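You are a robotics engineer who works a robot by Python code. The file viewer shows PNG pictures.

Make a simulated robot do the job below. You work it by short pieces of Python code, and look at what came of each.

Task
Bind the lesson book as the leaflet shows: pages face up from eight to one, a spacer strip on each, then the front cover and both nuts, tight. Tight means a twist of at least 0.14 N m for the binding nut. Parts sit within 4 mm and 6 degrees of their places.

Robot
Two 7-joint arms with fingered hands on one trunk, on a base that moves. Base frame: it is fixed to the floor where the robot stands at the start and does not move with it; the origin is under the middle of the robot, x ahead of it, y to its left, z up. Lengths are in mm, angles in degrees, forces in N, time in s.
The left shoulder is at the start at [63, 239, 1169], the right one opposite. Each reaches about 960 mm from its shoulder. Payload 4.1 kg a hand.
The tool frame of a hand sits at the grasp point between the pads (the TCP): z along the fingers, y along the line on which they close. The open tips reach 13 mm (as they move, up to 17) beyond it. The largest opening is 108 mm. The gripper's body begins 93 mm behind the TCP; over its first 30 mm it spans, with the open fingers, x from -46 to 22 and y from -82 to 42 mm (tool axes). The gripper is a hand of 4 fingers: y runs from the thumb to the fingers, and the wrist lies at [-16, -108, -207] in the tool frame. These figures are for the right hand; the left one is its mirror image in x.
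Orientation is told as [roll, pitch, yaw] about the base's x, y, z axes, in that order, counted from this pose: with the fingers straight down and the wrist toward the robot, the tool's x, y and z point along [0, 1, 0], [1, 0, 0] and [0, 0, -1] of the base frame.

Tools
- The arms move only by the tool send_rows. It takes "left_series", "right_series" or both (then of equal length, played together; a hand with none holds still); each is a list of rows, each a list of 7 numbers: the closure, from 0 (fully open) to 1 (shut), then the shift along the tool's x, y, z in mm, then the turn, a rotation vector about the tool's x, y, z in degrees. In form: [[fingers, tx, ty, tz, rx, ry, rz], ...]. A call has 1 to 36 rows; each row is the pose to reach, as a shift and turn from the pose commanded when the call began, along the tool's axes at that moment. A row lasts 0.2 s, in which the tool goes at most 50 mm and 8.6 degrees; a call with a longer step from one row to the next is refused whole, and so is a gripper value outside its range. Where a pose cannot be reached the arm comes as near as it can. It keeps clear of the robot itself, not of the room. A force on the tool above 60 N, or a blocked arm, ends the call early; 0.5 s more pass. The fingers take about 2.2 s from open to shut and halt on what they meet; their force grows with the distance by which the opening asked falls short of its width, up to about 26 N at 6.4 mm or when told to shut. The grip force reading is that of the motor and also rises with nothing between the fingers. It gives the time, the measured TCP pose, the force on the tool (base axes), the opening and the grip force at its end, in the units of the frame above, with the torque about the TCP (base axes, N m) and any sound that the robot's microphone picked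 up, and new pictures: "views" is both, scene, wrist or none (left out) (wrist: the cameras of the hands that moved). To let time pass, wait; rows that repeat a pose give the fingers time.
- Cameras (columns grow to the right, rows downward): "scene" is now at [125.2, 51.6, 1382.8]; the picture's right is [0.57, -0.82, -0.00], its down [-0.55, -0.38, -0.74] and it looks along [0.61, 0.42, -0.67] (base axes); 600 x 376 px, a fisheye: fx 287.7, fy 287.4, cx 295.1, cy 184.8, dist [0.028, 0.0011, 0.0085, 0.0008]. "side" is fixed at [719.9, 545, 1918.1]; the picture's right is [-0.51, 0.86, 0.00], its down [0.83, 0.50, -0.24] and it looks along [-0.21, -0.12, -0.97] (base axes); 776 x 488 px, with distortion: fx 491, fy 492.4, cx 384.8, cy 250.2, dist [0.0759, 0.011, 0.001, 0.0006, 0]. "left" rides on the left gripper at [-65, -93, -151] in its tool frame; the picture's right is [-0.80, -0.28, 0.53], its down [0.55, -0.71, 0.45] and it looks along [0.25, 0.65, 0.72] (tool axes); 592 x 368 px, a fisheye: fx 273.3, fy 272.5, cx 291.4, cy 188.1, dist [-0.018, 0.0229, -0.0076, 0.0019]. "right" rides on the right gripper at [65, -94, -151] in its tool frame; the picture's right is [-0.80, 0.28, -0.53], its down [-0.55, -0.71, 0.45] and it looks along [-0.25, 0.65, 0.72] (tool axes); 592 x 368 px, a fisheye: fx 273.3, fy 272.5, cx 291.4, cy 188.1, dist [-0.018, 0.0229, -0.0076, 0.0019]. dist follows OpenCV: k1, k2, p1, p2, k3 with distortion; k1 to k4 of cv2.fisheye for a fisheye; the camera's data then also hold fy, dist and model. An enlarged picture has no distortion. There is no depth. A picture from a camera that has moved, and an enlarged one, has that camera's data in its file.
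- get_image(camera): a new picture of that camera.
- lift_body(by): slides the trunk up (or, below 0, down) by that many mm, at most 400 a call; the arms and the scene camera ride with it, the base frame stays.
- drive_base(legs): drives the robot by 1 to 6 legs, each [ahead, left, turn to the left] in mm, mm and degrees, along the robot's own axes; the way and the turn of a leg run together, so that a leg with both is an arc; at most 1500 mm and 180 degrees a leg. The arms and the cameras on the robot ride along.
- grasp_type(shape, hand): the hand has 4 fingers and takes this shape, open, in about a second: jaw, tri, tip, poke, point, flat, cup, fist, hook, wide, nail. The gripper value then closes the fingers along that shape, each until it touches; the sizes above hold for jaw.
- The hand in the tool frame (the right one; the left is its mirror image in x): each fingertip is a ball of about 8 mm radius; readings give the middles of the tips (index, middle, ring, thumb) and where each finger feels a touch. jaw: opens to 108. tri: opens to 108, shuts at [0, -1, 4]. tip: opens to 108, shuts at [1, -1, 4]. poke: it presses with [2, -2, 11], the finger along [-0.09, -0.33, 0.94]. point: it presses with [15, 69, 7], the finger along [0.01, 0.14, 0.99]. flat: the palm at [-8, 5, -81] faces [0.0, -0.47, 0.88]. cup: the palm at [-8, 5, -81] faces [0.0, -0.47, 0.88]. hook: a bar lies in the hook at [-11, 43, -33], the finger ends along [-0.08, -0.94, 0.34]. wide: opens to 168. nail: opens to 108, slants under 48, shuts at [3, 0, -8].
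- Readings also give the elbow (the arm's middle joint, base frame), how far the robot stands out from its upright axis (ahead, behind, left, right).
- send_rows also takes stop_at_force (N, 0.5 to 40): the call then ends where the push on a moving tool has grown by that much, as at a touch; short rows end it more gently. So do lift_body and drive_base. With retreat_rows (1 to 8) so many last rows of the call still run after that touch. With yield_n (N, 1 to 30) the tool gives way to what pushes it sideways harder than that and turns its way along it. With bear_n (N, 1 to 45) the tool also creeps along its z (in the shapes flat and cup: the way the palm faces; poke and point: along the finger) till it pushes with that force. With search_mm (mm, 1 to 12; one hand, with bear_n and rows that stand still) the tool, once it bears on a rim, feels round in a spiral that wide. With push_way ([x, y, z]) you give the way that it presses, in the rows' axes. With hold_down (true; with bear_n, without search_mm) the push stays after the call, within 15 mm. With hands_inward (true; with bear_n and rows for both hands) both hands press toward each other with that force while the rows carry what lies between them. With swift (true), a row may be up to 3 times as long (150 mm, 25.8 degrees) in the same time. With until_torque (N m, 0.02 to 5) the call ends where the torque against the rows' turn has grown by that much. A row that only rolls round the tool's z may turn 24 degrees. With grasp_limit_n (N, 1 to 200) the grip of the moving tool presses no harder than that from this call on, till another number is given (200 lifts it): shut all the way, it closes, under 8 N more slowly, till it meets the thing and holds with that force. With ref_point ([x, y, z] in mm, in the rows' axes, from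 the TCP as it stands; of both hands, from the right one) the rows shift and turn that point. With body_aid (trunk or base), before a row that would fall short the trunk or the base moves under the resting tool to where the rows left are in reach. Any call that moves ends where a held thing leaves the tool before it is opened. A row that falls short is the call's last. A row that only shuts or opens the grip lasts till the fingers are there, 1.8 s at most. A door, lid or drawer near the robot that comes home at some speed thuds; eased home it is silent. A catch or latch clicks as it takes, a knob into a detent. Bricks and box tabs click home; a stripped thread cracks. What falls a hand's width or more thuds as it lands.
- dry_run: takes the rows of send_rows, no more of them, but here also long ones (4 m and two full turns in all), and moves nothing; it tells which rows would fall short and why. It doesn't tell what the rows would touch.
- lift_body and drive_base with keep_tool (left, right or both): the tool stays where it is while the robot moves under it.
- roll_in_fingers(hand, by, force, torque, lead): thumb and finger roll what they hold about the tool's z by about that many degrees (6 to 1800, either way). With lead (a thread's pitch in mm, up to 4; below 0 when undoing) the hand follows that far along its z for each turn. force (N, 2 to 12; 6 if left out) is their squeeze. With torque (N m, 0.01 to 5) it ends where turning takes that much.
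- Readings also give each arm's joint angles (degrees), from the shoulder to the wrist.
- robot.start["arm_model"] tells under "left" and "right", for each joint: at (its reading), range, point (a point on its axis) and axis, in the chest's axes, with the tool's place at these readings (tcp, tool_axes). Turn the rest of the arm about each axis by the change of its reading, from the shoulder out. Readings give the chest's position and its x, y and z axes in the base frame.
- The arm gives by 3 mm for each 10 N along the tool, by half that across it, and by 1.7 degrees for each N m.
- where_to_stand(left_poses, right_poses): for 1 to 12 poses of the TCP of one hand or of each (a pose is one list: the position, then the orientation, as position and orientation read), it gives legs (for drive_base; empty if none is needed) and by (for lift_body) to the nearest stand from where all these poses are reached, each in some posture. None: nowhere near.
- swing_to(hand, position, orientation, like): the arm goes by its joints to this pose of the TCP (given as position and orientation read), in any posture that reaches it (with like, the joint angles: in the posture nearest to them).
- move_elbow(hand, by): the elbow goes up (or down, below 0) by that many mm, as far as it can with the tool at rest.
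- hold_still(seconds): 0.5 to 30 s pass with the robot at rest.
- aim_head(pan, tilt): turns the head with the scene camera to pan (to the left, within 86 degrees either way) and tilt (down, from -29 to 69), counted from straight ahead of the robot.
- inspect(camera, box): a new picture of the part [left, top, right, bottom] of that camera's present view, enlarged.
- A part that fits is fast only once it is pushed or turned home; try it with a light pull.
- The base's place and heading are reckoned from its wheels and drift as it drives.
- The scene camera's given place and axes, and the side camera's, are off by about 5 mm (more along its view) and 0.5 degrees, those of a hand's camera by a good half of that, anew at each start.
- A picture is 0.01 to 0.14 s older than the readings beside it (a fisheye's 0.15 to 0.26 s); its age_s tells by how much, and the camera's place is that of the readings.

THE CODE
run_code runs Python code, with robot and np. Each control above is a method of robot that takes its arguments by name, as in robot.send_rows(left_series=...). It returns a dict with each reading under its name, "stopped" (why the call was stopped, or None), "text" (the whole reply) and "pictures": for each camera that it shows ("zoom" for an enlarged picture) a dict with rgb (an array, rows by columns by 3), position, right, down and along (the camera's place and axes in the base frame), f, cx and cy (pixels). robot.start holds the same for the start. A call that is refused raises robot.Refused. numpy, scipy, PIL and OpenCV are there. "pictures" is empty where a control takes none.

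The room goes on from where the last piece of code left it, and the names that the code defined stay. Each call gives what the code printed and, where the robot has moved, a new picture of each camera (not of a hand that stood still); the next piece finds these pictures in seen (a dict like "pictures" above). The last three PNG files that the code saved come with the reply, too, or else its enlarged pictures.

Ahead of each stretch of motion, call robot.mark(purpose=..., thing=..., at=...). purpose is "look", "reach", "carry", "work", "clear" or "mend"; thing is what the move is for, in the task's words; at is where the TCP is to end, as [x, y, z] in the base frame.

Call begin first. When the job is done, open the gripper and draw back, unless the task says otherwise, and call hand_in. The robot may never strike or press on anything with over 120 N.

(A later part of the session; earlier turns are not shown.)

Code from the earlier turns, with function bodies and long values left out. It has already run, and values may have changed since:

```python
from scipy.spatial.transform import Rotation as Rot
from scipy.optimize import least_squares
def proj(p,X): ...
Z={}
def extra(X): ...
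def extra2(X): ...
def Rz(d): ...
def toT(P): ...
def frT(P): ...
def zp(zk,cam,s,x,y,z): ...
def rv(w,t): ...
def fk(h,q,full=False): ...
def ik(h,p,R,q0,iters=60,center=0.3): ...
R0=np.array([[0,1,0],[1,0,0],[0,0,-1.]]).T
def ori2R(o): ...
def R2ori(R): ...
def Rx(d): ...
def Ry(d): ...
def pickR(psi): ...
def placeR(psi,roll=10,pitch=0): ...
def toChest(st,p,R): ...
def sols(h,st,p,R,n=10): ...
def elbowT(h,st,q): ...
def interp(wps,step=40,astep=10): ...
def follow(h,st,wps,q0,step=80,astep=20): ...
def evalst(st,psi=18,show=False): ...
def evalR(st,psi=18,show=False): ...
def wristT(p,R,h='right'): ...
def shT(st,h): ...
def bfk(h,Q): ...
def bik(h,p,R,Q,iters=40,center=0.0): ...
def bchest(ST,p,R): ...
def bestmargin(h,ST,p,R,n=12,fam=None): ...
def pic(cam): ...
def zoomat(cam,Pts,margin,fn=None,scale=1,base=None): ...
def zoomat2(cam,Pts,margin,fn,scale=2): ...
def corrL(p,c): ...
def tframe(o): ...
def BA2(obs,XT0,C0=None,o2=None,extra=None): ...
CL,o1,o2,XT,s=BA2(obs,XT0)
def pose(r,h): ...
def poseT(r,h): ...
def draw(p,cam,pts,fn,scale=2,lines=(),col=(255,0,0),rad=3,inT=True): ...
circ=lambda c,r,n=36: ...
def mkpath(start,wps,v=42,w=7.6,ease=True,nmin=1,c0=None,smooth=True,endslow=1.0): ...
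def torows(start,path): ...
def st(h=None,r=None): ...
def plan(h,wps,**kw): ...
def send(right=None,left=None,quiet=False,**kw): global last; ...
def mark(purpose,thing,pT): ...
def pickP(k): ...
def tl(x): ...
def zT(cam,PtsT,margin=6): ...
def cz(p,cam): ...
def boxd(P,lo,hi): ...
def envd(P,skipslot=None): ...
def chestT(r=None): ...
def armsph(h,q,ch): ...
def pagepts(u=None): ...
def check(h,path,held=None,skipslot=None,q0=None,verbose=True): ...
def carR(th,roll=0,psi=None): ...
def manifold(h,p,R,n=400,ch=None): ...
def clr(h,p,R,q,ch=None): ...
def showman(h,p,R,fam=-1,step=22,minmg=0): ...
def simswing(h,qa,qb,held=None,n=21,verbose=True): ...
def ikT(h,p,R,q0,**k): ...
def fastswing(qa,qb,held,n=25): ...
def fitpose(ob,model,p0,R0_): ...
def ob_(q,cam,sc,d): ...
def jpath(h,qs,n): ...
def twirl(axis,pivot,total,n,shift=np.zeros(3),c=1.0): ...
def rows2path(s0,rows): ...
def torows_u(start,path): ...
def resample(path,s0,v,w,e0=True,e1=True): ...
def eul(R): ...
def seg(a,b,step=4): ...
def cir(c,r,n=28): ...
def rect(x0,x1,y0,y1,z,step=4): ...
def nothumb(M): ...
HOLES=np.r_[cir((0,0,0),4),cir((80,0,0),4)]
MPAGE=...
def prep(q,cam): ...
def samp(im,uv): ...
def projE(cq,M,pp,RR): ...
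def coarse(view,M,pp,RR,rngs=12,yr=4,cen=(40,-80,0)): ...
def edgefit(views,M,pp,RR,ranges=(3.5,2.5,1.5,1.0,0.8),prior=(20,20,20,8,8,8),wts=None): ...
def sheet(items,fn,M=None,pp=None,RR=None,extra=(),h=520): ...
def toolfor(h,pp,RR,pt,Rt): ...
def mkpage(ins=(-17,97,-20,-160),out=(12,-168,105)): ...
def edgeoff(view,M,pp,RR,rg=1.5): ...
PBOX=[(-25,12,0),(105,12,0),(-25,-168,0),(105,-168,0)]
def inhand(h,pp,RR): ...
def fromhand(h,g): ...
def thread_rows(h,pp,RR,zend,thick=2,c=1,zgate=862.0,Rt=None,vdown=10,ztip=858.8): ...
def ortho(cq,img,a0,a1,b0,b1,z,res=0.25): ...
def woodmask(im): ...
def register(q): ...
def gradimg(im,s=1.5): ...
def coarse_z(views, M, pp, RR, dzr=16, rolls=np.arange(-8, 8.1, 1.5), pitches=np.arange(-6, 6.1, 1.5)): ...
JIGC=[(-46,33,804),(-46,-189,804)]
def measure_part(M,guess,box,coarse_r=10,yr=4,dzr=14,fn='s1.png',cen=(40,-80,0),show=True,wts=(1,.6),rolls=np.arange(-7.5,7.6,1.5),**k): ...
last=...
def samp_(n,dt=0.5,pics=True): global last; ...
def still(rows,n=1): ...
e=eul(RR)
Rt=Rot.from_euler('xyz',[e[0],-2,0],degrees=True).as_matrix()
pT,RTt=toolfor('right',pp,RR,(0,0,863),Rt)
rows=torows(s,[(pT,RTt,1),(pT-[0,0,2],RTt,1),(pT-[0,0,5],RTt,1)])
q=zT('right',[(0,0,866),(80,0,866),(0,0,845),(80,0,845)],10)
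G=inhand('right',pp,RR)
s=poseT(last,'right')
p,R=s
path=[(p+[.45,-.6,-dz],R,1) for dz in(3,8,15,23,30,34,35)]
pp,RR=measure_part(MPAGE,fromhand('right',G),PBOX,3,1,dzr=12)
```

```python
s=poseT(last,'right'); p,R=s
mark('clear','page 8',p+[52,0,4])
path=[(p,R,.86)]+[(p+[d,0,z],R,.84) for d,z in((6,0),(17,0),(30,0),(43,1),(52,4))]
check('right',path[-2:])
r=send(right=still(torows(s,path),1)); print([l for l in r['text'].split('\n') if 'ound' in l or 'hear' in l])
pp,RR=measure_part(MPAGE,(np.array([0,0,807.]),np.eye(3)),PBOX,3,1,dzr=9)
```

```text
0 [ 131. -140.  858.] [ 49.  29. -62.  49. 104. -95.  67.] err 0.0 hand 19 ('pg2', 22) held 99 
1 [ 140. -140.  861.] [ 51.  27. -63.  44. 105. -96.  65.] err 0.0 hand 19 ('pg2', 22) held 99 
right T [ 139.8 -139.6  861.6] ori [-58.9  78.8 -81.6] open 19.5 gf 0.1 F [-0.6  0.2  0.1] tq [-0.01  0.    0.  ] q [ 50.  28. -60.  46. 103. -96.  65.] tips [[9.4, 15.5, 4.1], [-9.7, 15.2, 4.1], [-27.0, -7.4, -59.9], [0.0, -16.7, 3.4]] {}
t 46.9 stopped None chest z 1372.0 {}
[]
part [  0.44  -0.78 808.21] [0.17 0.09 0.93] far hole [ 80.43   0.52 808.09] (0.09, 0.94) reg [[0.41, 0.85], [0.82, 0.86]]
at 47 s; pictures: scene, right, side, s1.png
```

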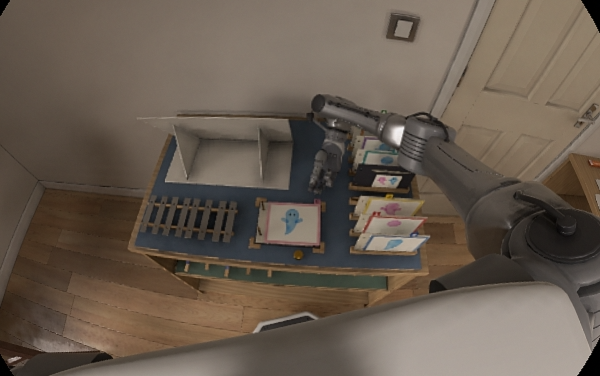

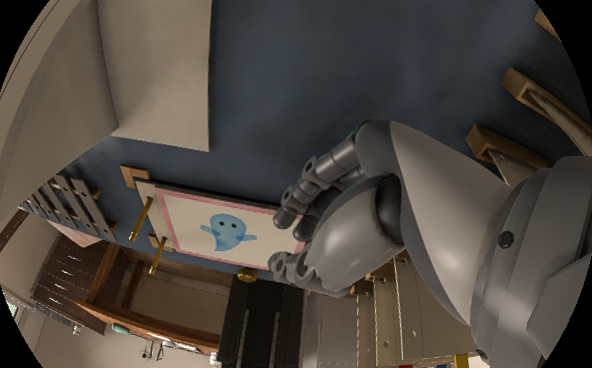

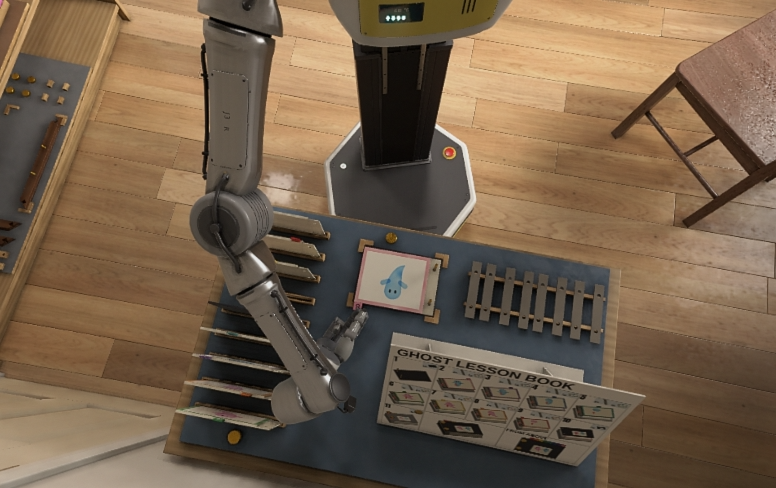

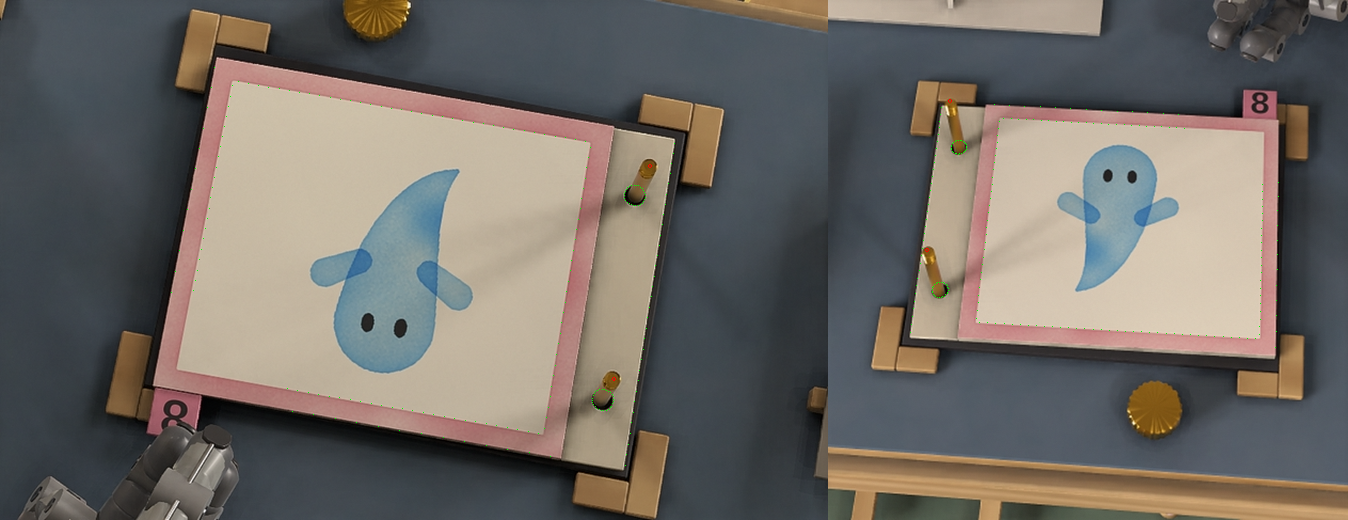

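```python
nstack=1
STR={i:(XT[f'sN{i}']+XT[f'sF{i}'])/2 for i in range(8)}; print({i:v.round(1) for i,v in STR.items()})
SR=Rz(-90)@R0
mark('reach','spacer strip',(26,169.3,813))
last=robot.grasp_type(shape='tri',hand='left')
sL=poseT(last,'left'); sR=poseT(last,'right'); print(sL[0])
pathL=mkpath(sL,[((-30,270,1040),Rz(-55)@R0,.6),((24,172,885),Rz(-88)@R0,.765),((26,169.3,842),SR,.765)],c0=0,v=45,w=8)
pathR=mkpath(sR,[((145,-160,950),carR(88,8),.8),((205,-275,1040),carR(50,2),.76),((278,-405,1020),carR(8),.76),(pickP('7')+[0,0,50],carR(0),.76)],c0=.84,v=45,w=8)
check('left',pathL[::3]+pathL[-1:]); check('right',pathR[::2]+pathR[-1:])
rL=torows(sL,pathL); rR=torows(sR,pathR); print(len(rL),len(rR))
n=max(len(rL),len(rR)); rL=still(rL,n-len(rL)); rR=still(rR,n-len(rR))
print(robot.dry_run(left_series=rL,right_series=rR)['text'])
```

```text
{0: array([ 29.8,  93.1, 816.6]), 1: array([ 29.3, 125.9, 816.6]), 2: array([ 29.8, 170.1, 816.6]), 3: array([ 29.8, 211.6, 816.6]), 4: array([ 30.1, 243.6, 816.6]), 5: array([ 29.7, 285.8, 816.6]), 6: array([ 29.7, 324.4, 816.6]), 7: array([ 30. , 367.1, 816.6])}
[-169.68  451.54 1300.2 ]
0 [-162.  443. 1289.] [-20.  83.  43. 136.  84. -80.  34.] err 0.0 hand 411 ('leaf', 0) held 99 
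1 [-119.  394. 1222.] [-15.  87.  24. 137.  85. -64.  18.] err 0.0 hand 331 ('leaf', 6) held 99 
2 [ -76.  338. 1141.] [  9.  88. -12. 134.  87. -52.  -1.] err 0.0 hand 250 ('leaf', 6) held 99 
3 [ -35.  278. 1051.] [ 23.  71. -31. 126.  86. -59. -23.] err 0.0 hand 169 ('strut', 7) held 99 
4 [  4. 209. 964.] [ 32.  55. -44. 113.  87. -66. -46.] err 0.0 hand 105 ('strut', 11) held 99 
5 [ 26. 170. 859.] [ 35.  42. -52.  96.  87. -67. -66.] err 0.0 hand 45 ('table', 0) held 99 
6 [ 26. 169. 842.] [ 35.  41. -53.  93.  87. -66. -69.] err 0.0 hand 28 ('table', 0) held 99 
0 [ 140. -143.  883.] [ 50.  30. -61.  50. 105. -97.  67.] err 0.0 hand 27 ('pg7', 17) held 99 
1 [ 146. -164.  957.] [ 52.  40. -60.  65. 112. -99.  71.] err 0.0 hand 31 ('pg5', 15) held 99 
2 [ 168. -209. 1010.] [ 53.  54. -60.  83. 109. -91.  72.] err 0.0 hand 57 ('pgC', 6) held 99 
3 [ 191. -249. 1035.] [ 52.  64. -59.  96. 102. -82.  71.] err 0.0 hand 79 ('pg5', 6) held 99 
4 [ 216. -294. 1040.] [ 48.  73. -58. 104.  93. -71.  69.] err 0.0 hand 91 ('pg5', 1) held 99 
5 [ 246. -346. 1036.] [ 42.  80. -57. 109.  81. -58.  67.] err 0.0 hand 73 ('tab5', 1) held 99 
6 [ 272. -392. 1026.] [ 32.  86. -56. 111.  65. -41.  70.] err 0.0 hand 61 ('tab7', 1) held 99 
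7 [ 282. -414.  984.] [ 19.  83. -52. 107.  37. -29.  83.] err 0.0 hand 20 ('tab7', 1) held 99 
8 [ 283. -417.  967.] [ 16.  80. -50. 105.  32. -28.  85.] err 0.0 hand 4 ('tab7', 1) held 99 
17 16
every row is in reach
left fingertips at the last pose, as now bent (base frame): [[447.0, 633.0, 839.0], [466.0, 639.0, 839.0], [459.0, 711.0, 899.0], [422.0, 754.0, 841.0]]
right fingertips at the last pose, as now bent (base frame): [[888.0, 243.0, 965.0], [894.0, 227.0, 958.0], [883.0, 184.0, 1013.0], [860.0, 224.0, 963.0]]
at 48 s; pictures: scene, side
```

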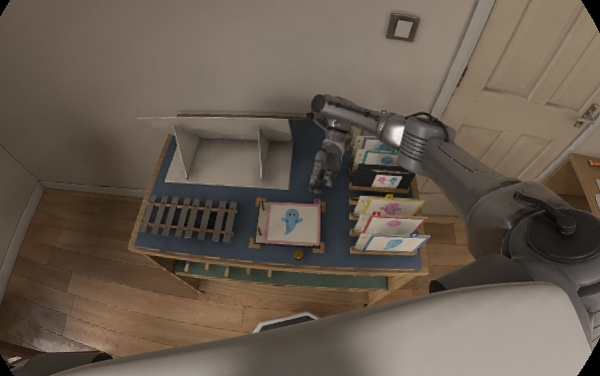

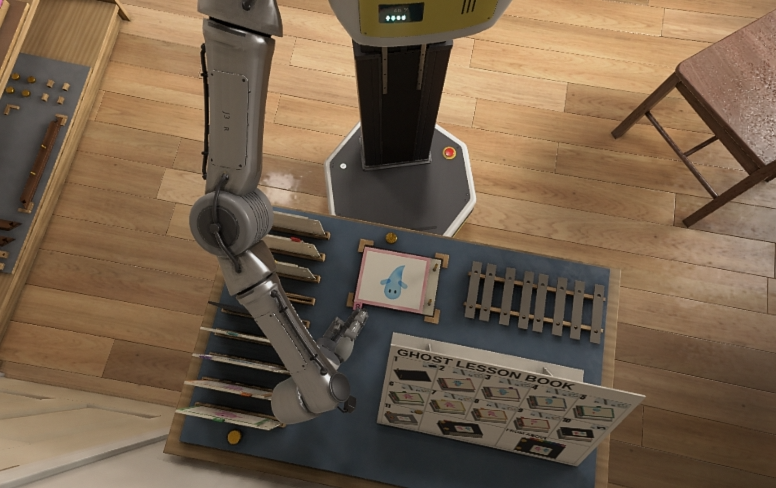

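```python
r=send(left=still(rL,1),right=still(rR,1))
p,R=poseT(last,'left'); tips=[tl(t) for t in last['left_fingertips']]
holesT=[XT[f's{e}{i}'] for e in'NF' for i in range(8)]
for i,cam in enumerate(['left','scene','side']):
    q=zT(cam,[XT['sN1'],XT['sF1'],XT['sN3'],XT['sF3'],tips[0],tips[3]],12); Z['st'+cam]=q; draw(q,cam,holesT+tips,f's{i+1}.png',1.5)
```

```text
left T [ 22.5 167.5 844.4] ori [  0.    0.2 -89.8] open 24.6 gf 0.0 F [ 0.2  0.6 -0.3] tq [ 0.01  0.02 -0.01] q [ 32.  40. -49.  95.  84. -70. -68.] tips [[-8.8, 21.1, 4.7], [8.2, 18.8, 4.5], [26.6, -8.4, -59.7], [1.3, -21.3, 2.9]] {}
right T [ 283.3 -417.3  965.8] ori [19.5  0.1 -0. ] open 27.8 gf 0.1 F [-0.3  0.   0.2] tq [-0.01 -0.02  0.03] q [ 10.  76. -39. 106.  36. -32.  76.] tips [[9.1, 20.4, 3.5], [-10.2, 20.4, 3.5], [-27.0, -7.4, -59.9], [-0.8, -21.1, 2.7]] {}
t 52.7 stopped None chest z 1372.6 {}
at 53 s; pictures: scene, right, left, side, s1.png, s2.png, s3.png
```

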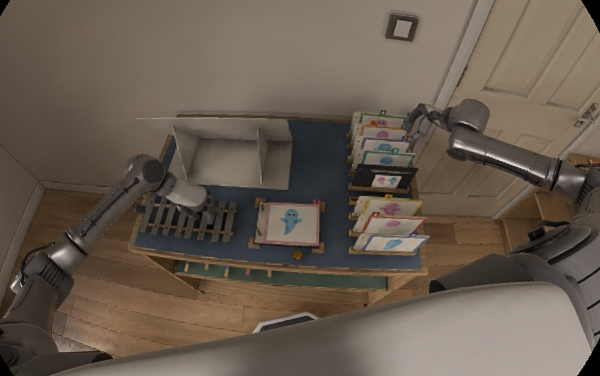

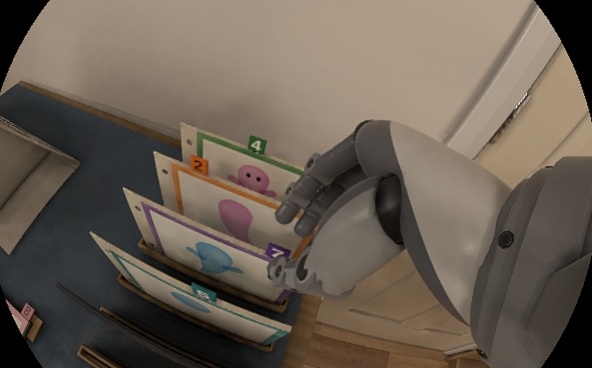

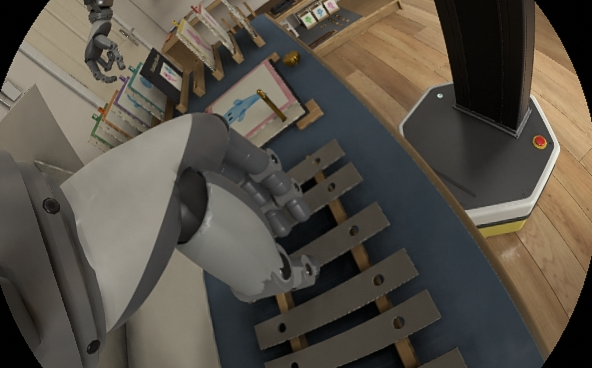

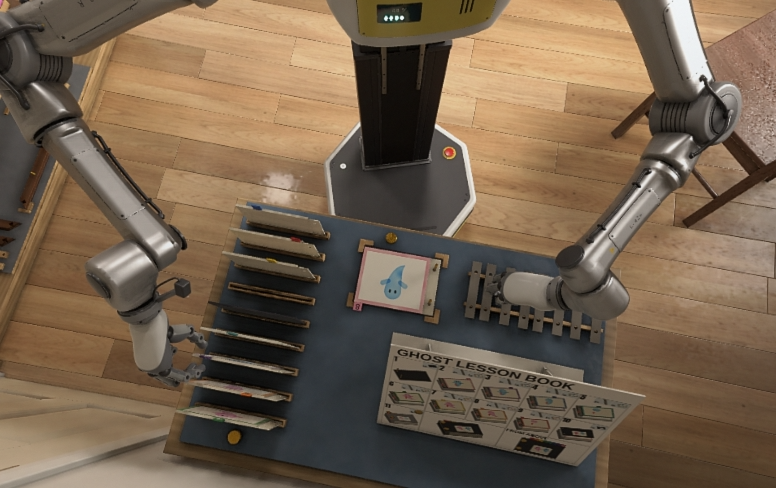

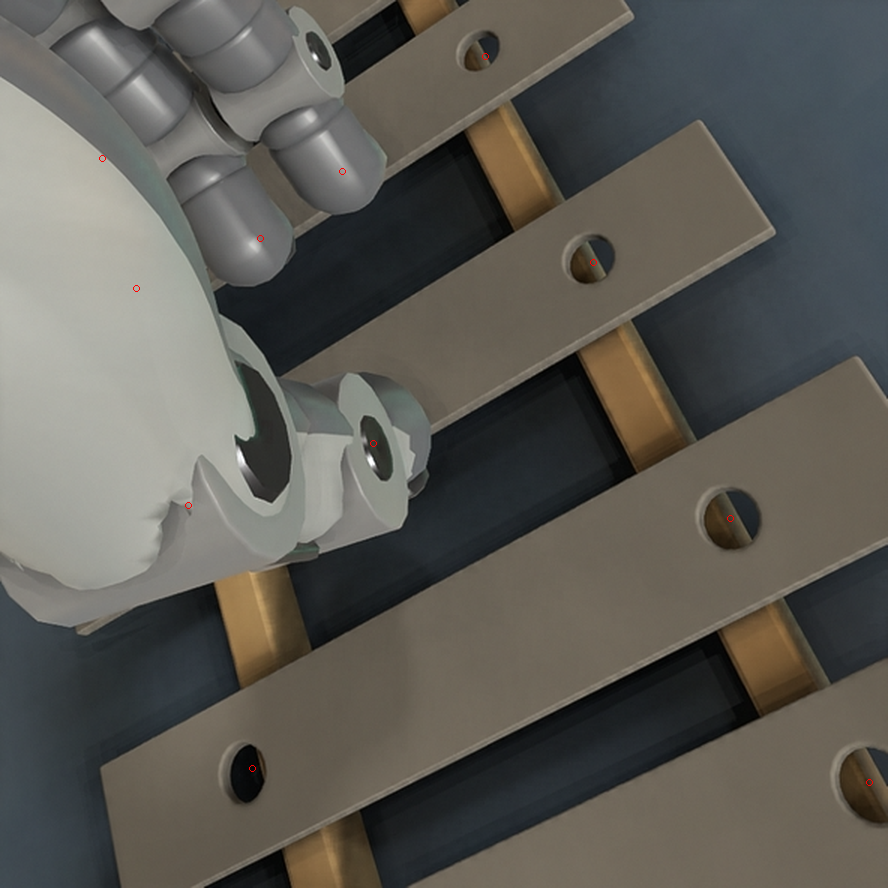

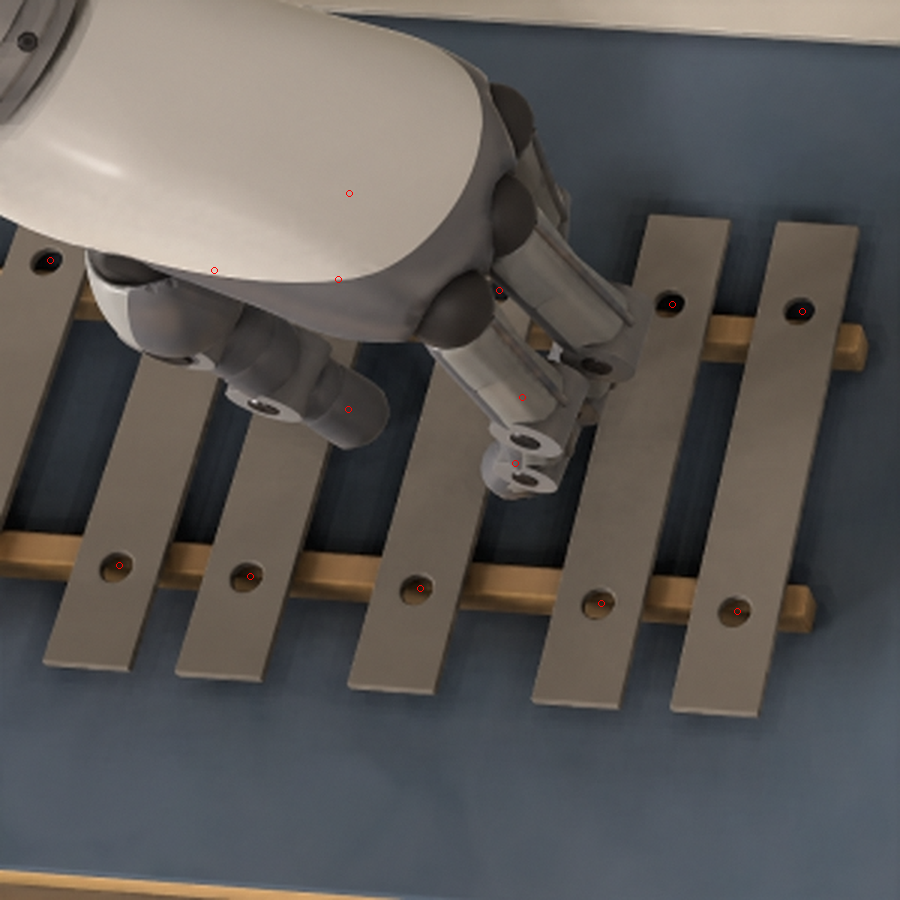

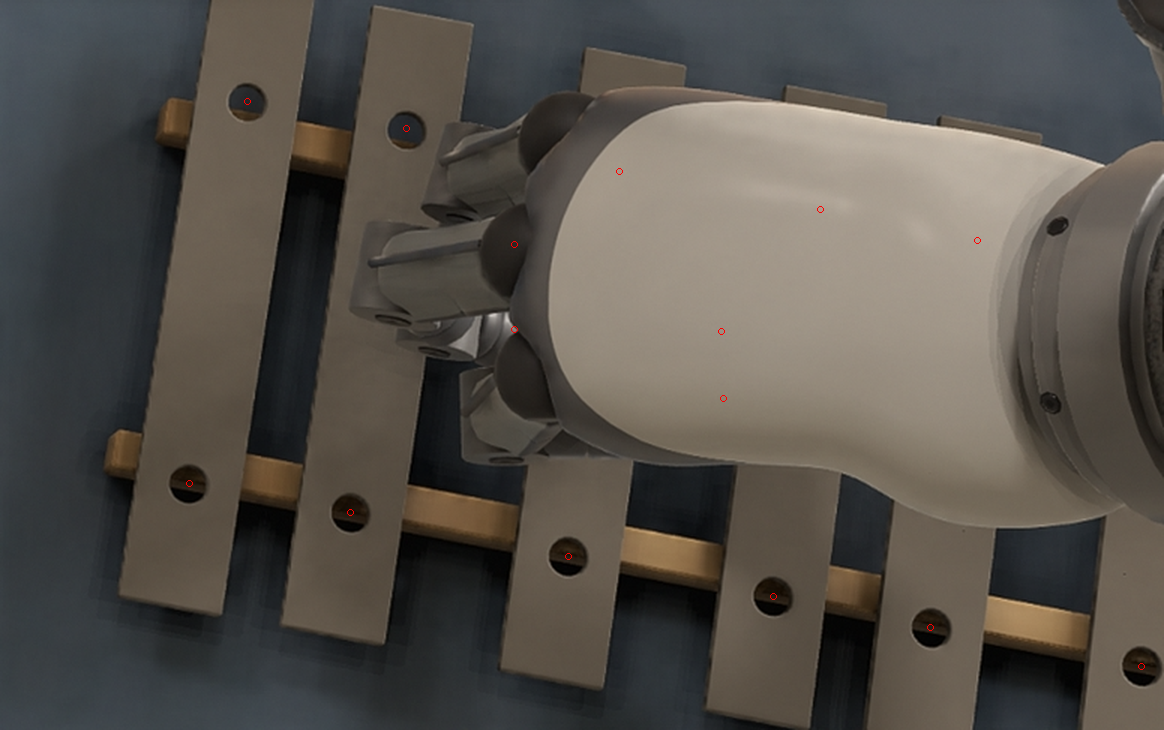

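```python
s=poseT(last,'left'); tg=np.array([26,169.2,819.2])
path=[(tg+[0,0,z],SR,.765) for z in(18,10,4,1,0)]
r=send(left=torows(s,path),stop_at_force=3)
if not r['stopped']:
    r=send(left=[[1,0,0,0,0,0,0]],grasp_limit_n=8)
p,R=poseT(last,'left'); tips=[tl(t) for t in last['left_fingertips']]
q=zT('left',[XT['sN1'],XT['sF1'],XT['sN3'],XT['sF3'],tips[0],tips[3]],12); draw(q,'left',holesT+tips,'s1.png',1.3)
```

```text
left T [ 27.  167.9 818.5] ori [ -0.    0.1 -89.9] open 24.9 gf 0.1 F [-0.2 -0.7  0.9] tq [-0.03 -0.03  0.  ] q [ 32.  38. -50.  90.  83. -69. -71.] tips [[-9.3, 18.9, 4.4], [8.2, 18.8, 4.5], [26.7, -7.0, -59.4], [1.2, -21.7, 3.3]] {'left_touch': [None, [8.7, 36.1, 2.8], None, None]}
t 54.3 stopped None chest z 1372.7 {}
left T [ 27.2 168.7 818.6] ori [ -0.2  -0.1 -90. ] open 16.7 gf 7.9 F [ 0.  -0.5  1. ] tq [-0.02  0.02  0.05] q [ 32.  37. -50.  89.  84. -69. -72.] tips [[-9.4, 15.9, 4.0], [8.6, 16.3, 4.7], [27.5, -7.7, -65.4], [-0.1, -16.2, 3.4]] {'left_touch': [[-8.8, 11.5, 4.0], [9.3, 10.2, 4.1], None, [-0.4, -10.0, 2.8]]}
t 55.6 stopped None chest z 1372.6 {}
at 56 s; pictures: scene, left, side, s1.png
```

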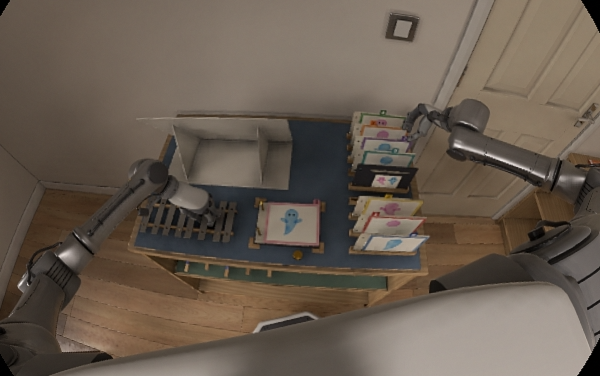

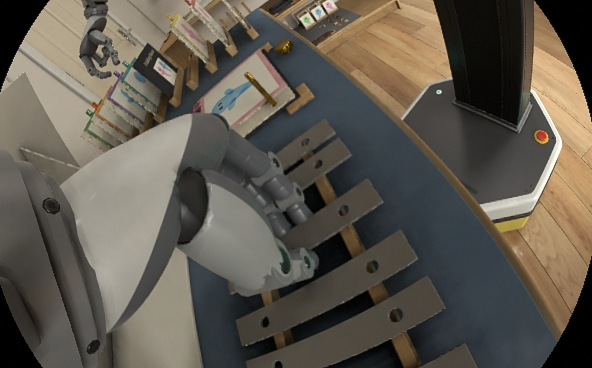

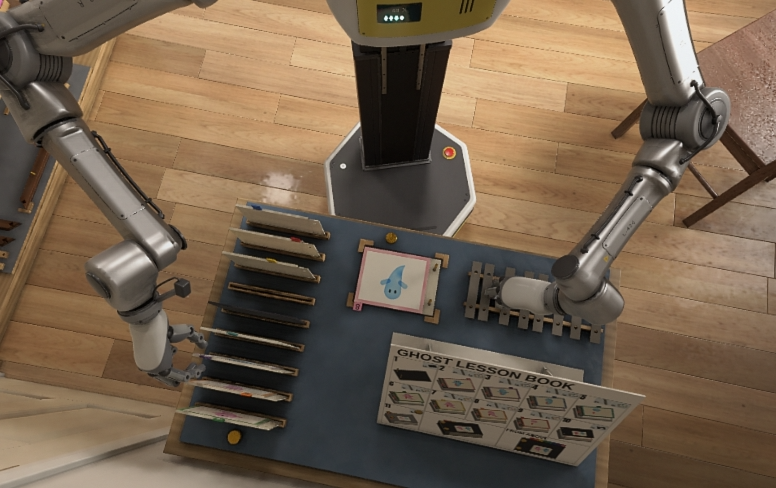

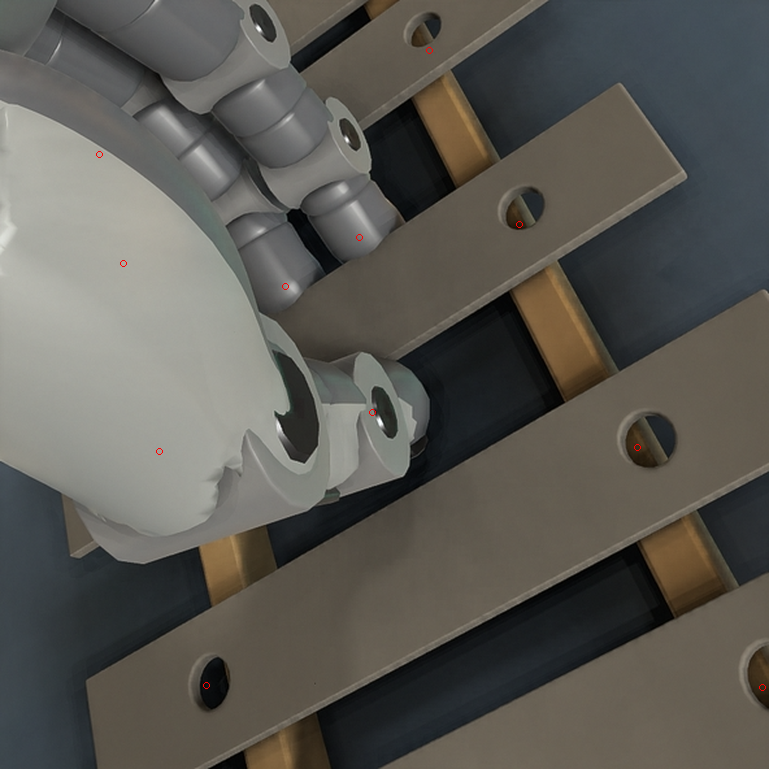

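```python
p,R=poseT(last,'left')
GS=inhand('left',np.array([-10.2,168.4,816.6]),np.eye(3))
mark('carry','spacer strip',(37.4,.3,825))
hov=np.array([37.4,0.3,872])
rows=plan('left',[(p+[0,0,22],SR,1),((33,90,880),SR,1),((37,15,880),SR,1),(hov,SR,1)],v=36)
r=send(left=still(rows,1))
p,R=poseT(last,'left'); tips=[tl(t) for t in last['left_fingertips']]
g=fromhand('left',GS); print(g[0])
SBOX=[(-25,11,0),(105,11,0),(-25,-11,0),(105,-11,0)]
MSTRIP=np.r_[rect(-25,105,-10.5,10.5,0,3),HOLES]
items=[(zT(cam,np.array(SBOX)+g[0],9),cam) for cam in('side','scene','left')]
sheet(items[:2],'s1.png',MSTRIP,*g,[XT['pN'],XT['pF']],h=600); sheet(items[2:],'s2.png',MSTRIP,*g,[XT['pN'],XT['pF']],h=700)
```

```text
left T [ 36.6  -0.3 873. ] ori [  0.2  -0.2 -90. ] open 13.9 gf 8.4 F [-0.4 -0.3  0.1] tq [0. 0. 0.] q [ 35.  27. -56. 102.  70. -69. -47.] tips [[-8.9, 16.5, 4.7], [8.6, 16.3, 4.7], [26.9, -3.6, -70.6], [-0.1, -16.4, 3.6]] {'left_touch': [[-9.4, 10.8, 4.9], [9.5, 10.3, 4.2], None, [0.1, -9.9, 3.4]]}
t 57.9 stopped None chest z 1373.2 {}
[ -0.8   -0.55 870.74]
at 58 s; pictures: scene, left, side, s1.png, s2.png
```

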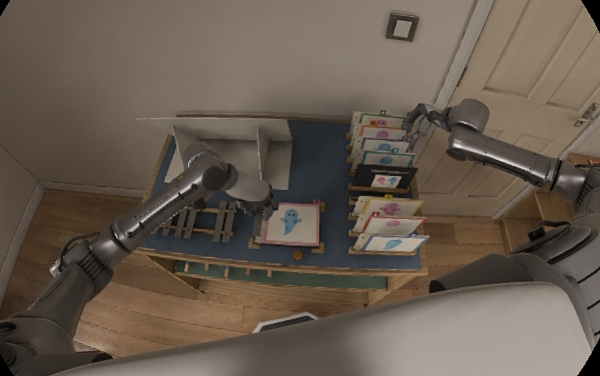

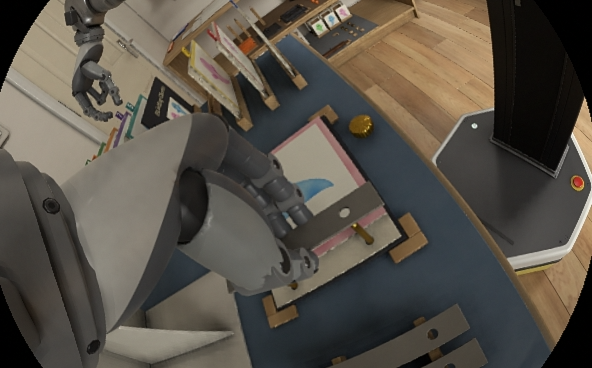

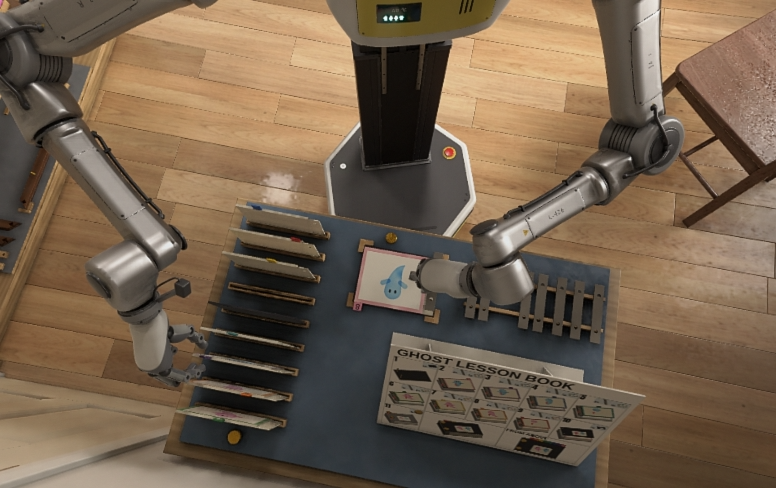

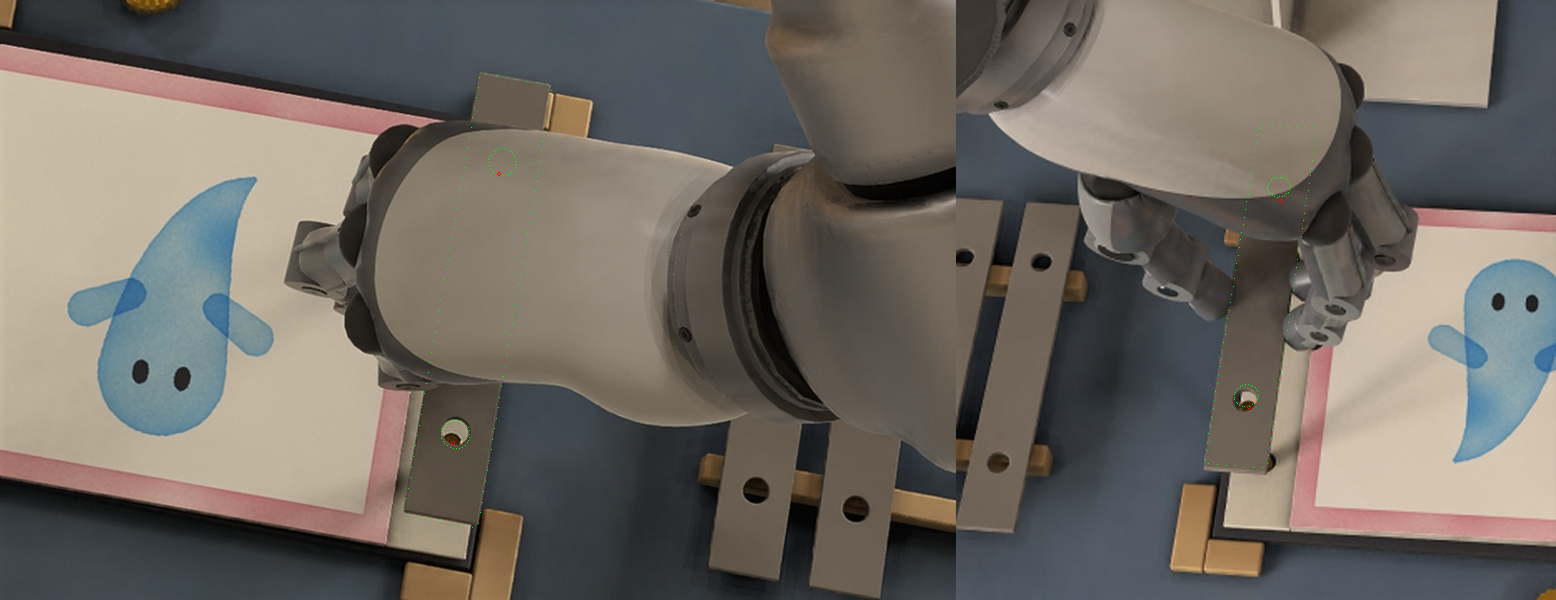

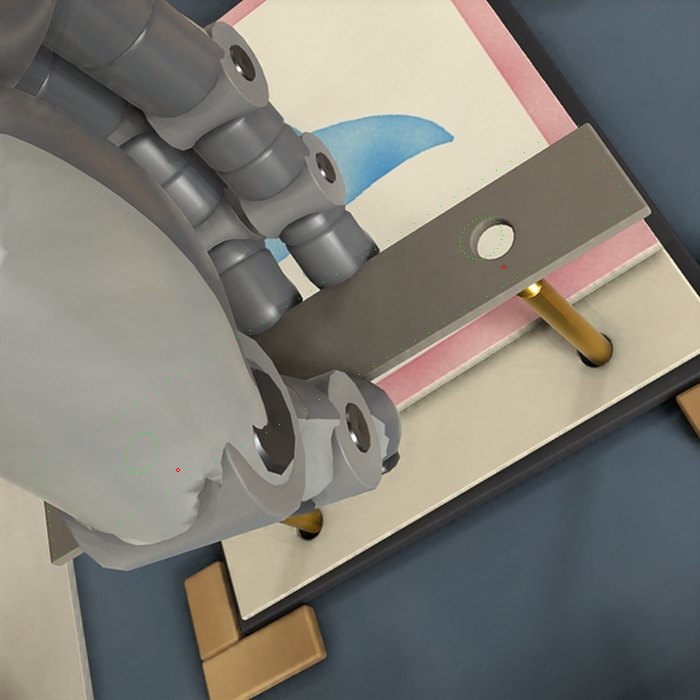

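```python
def edgefit2(views,Ms,pp,RR,ranges=(3.0,2.0,1.2,0.8,0.8),prior=(20,20,3,3,3,8),wts=(1,.8),cen=(40,0,0)):
    cen=np.array(cen,float); c00,R00=pp+RR@cen,RR.copy(); x=np.zeros(6)
    for rg in ranges:
        data=[]
        for vi,((cq,im),M) in enumerate(zip(views,Ms)):
            uv,nn,sc=projE(cq,M,pp,RR); s=np.linspace(-1,1,41)[None]*rg*sc[:,None]
            P=uv[:,None]+s[...,None]*nn[:,None]; g=np.linalg.norm(samp(im,P+.7*nn[:,None])-samp(im,P-.7*nn[:,None]),axis=-1)
            i=(g*(1-.3*np.linspace(-1,1,41)**2)).argmax(1); ar=np.arange(len(M)); H,W=im.shape[:2]
            ok=(g[ar,i]>0.012)&(i>0)&(i<40)&(uv[:,0]>2)&(uv[:,0]<W-3)&(uv[:,1]>2)&(uv[:,1]<H-3)
            data.append((cq,M[ok],P[ar,i][ok],nn[ok],sc[ok],wts[vi]))
        def res(x):
            R2=Rot.from_rotvec(x[3:]).as_matrix()@R00; p2=c00+x[:3]-R2@cen
            return np.concatenate([w*((proj(cq,frT(m[:,:3]@R2.T+p2))-t)*n).sum(1)/sc for cq,m,t,n,sc,w in data]+[0.5*np.r_[x[:3],np.degrees(x[3:])]/np.array(prior)])
        s=least_squares(res,x,loss='cauchy',f_scale=rg/4,x_scale=[1,1,1,.01,.01,.01]); x=s.x
        RR=Rot.from_rotvec(x[3:]).as_matrix()@R00; pp=c00+x[:3]-RR@cen
    e=s.fun[:-6]; return pp,RR,(round(float(np.median(np.abs(e))),2),round(float((np.abs(e)<.4).sum()/sum(len(M) for M in Ms)),2))
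MS=np.r_[rect(-25,105,-10.4,10.4,0,1.5),HOLES]
MS_side=MS[(MS[:,0]>70)|(MS[:,0]<-13)]; MS_scene=MS[(MS[:,0]<10)&(MS[:,0]>-24.5)]
def measure_strip(g,fn='s1.png',show=True,cr=3):
    pts=np.array(SBOX,float)+g[0]
    qd=zT('side',pts,9); qs,reg=register(zT('scene',np.r_[pts,JIGC],5)); 
    qs2=zT('scene',pts,8); qs2=dict(qs2); qs2['position']=qs['position']
    items=[(qd,'side'),(qs2,'scene')]; views=[prep(*x) for x in items]
    pp,RR=coarse(views[0],MS_side,*g,cr,2,(40,0,0)) if cr else g
    pp,RR,qual=edgefit2(views,[MS_side,MS_scene],pp,RR,ranges=(2.0,1.5,1.0,.8))
    print('strip',pp.round(2),eul(RR).round(2),'far hole',(pp+80*RR[:,0]).round(2),qual,'reg',reg)
    if show: sheet(items,fn,MS,pp,RR,[XT['pN'],XT['pF']],h=560)
    return pp,RR
pp,RR=measure_strip(g)
```

```text
strip [ -1.71  -0.74 868.58] [ 4.94 -0.78  0.12] far hole [ 78.29  -0.57 869.67] (0.17, 0.93) reg [[0.21, 0.77], [0.63, 0.5]]
at 58 s; pictures: s1.png
```

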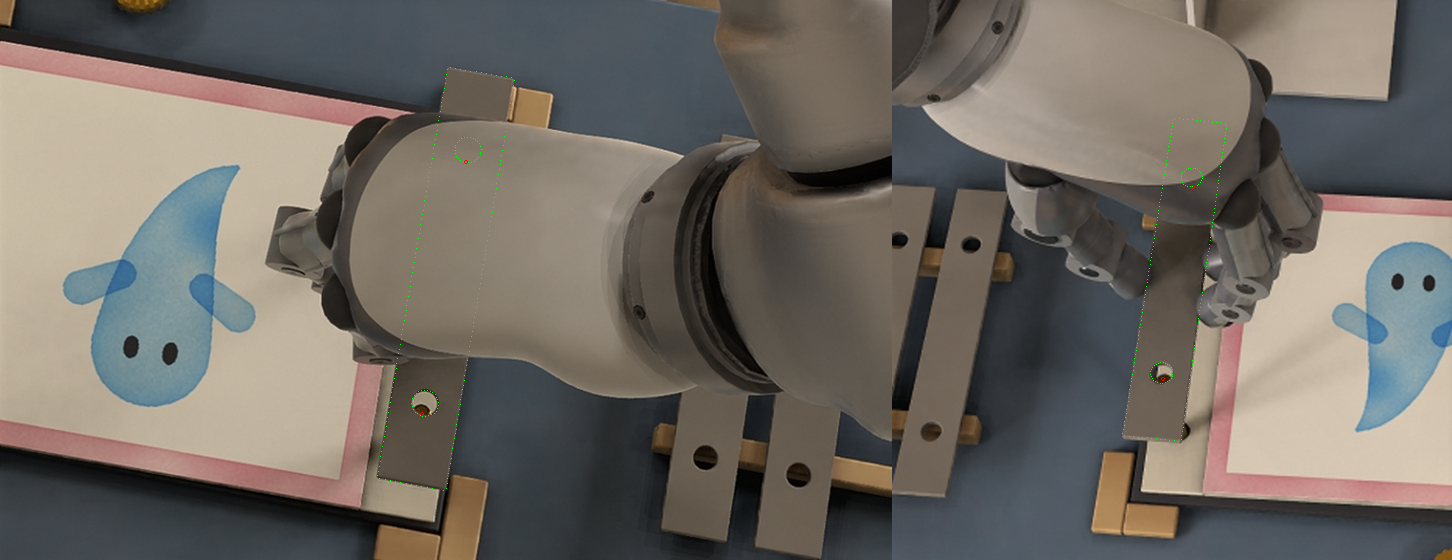

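```python
def strip_down(pp,RR,ztcp):
    s=poseT(last,'left'); p,R=s
    Rt=Rot.from_euler('xyz',[eul(RR)[0],0,0],degrees=True).as_matrix()
    p1,R1=toolfor('left',pp,RR,(0,0.15,min(pp[2],865.5)),Rt); z0=min(pp[2],865.5)
    path=[(p1,R1,1)]; z=p1[2]
    while z>ztcp+1e-6:
        z=max(ztcp,z-(3.5 if z-(p1[2]-z0)>855 else 9)); path.append((np.r_[p1[:2],z],R1,1))
    return torows(s,path)
GS=inhand('left',pp,RR)
r=send(left=strip_down(pp,RR,827.5),stop_at_force=3)
g=fromhand('left',GS); print(g[0]); pp,RR=measure_strip(g,cr=0)
```

```text
left T [ 38.6   1.7 853.2] ori [ -0.5   0.  -90.2] open 13.0 gf 8.2 F [-0.2  1.8 -0.5] tq [0.01 0.06 0.  ] q [ 35.  26. -57.  98.  70. -68. -49.] tips [[-9.2, 11.1, 3.2], [10.4, 10.9, 1.8], [26.9, -3.6, -70.6], [-0.9, -8.3, 1.1]] {'left_touch': [[-10.7, 17.6, -18.8], None, None, [0.8, -3.4, -5.3]]}
t 59.8 stopped stopped in row 6 (left hand): the force on the tool changed by as much as was asked; the commanded pose now lies on the row's line, as far along as the tool got chest z 1373.2 {}
[  0.21   1.36 849.25]
strip [ -0.56   0.31 849.71] [-12.93   4.73  -0.03] far hole [ 79.17   0.27 843.11] (0.25, 0.46) reg [[0.19, 0.67], [0.58, 0.38]]
at 60 s; pictures: scene, left, side, s1.png
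```

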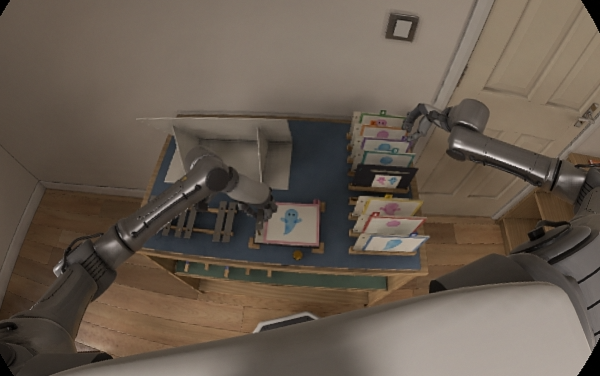

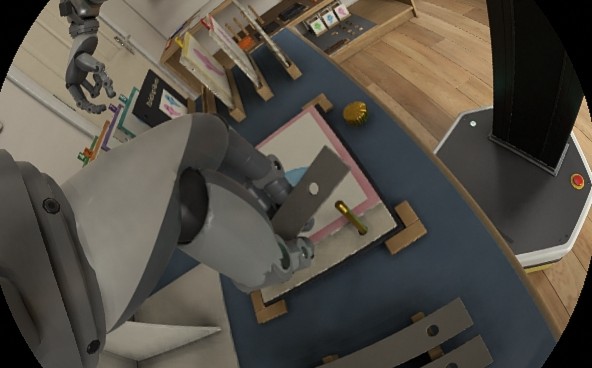

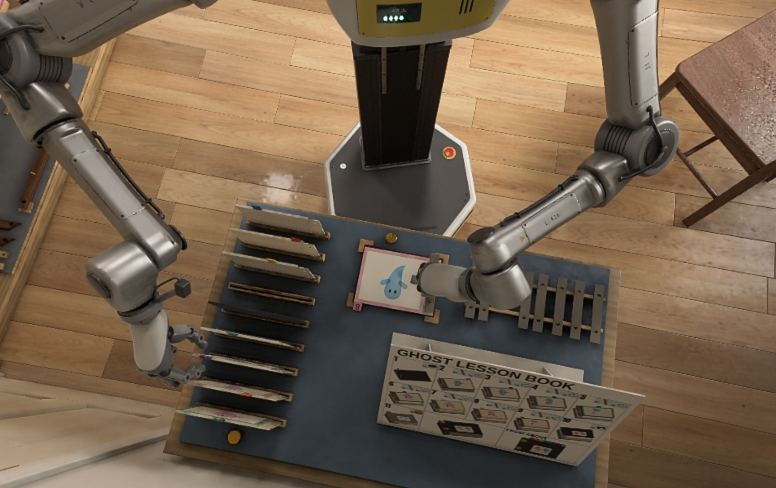

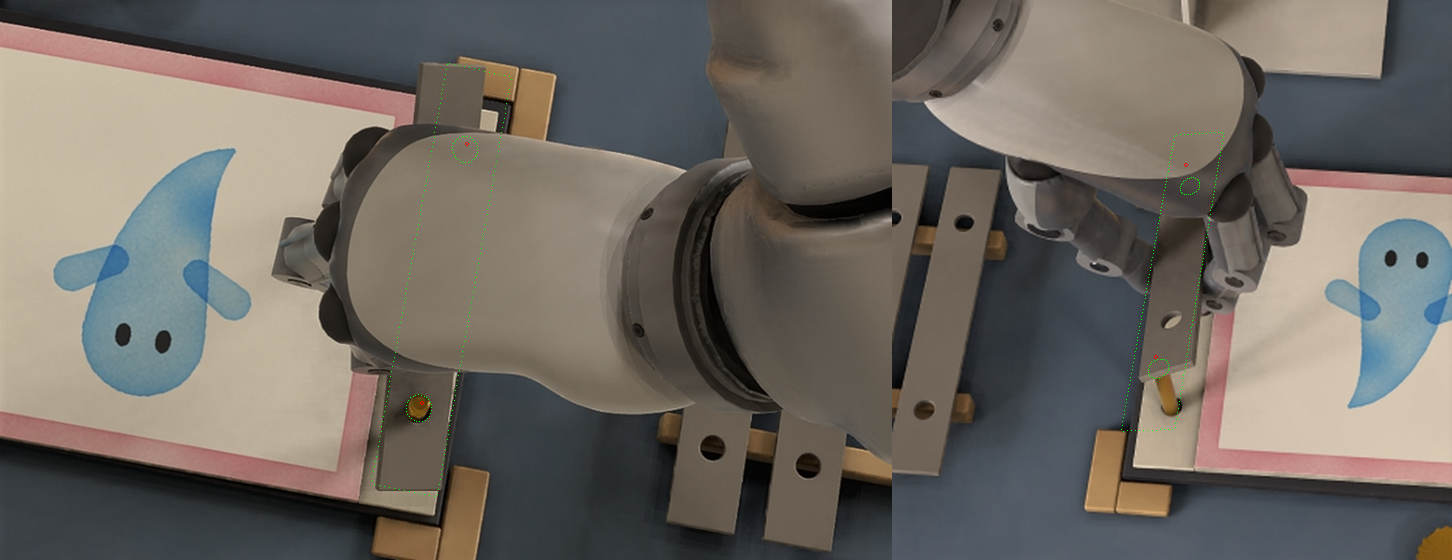

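```python
pts=[(-30,15,850),(110,15,850),(-30,-25,890),(110,-25,850)]
for i,cam in enumerate(['side','scene','left']):
    q=zT(cam,pts,5); Z['m'+cam]=q; draw(q,cam,[XT['pN'],XT['pF']],f's{i+1}.png',1.5)
```

```text
at 60 s; pictures: s1.png, s2.png, s3.png
```

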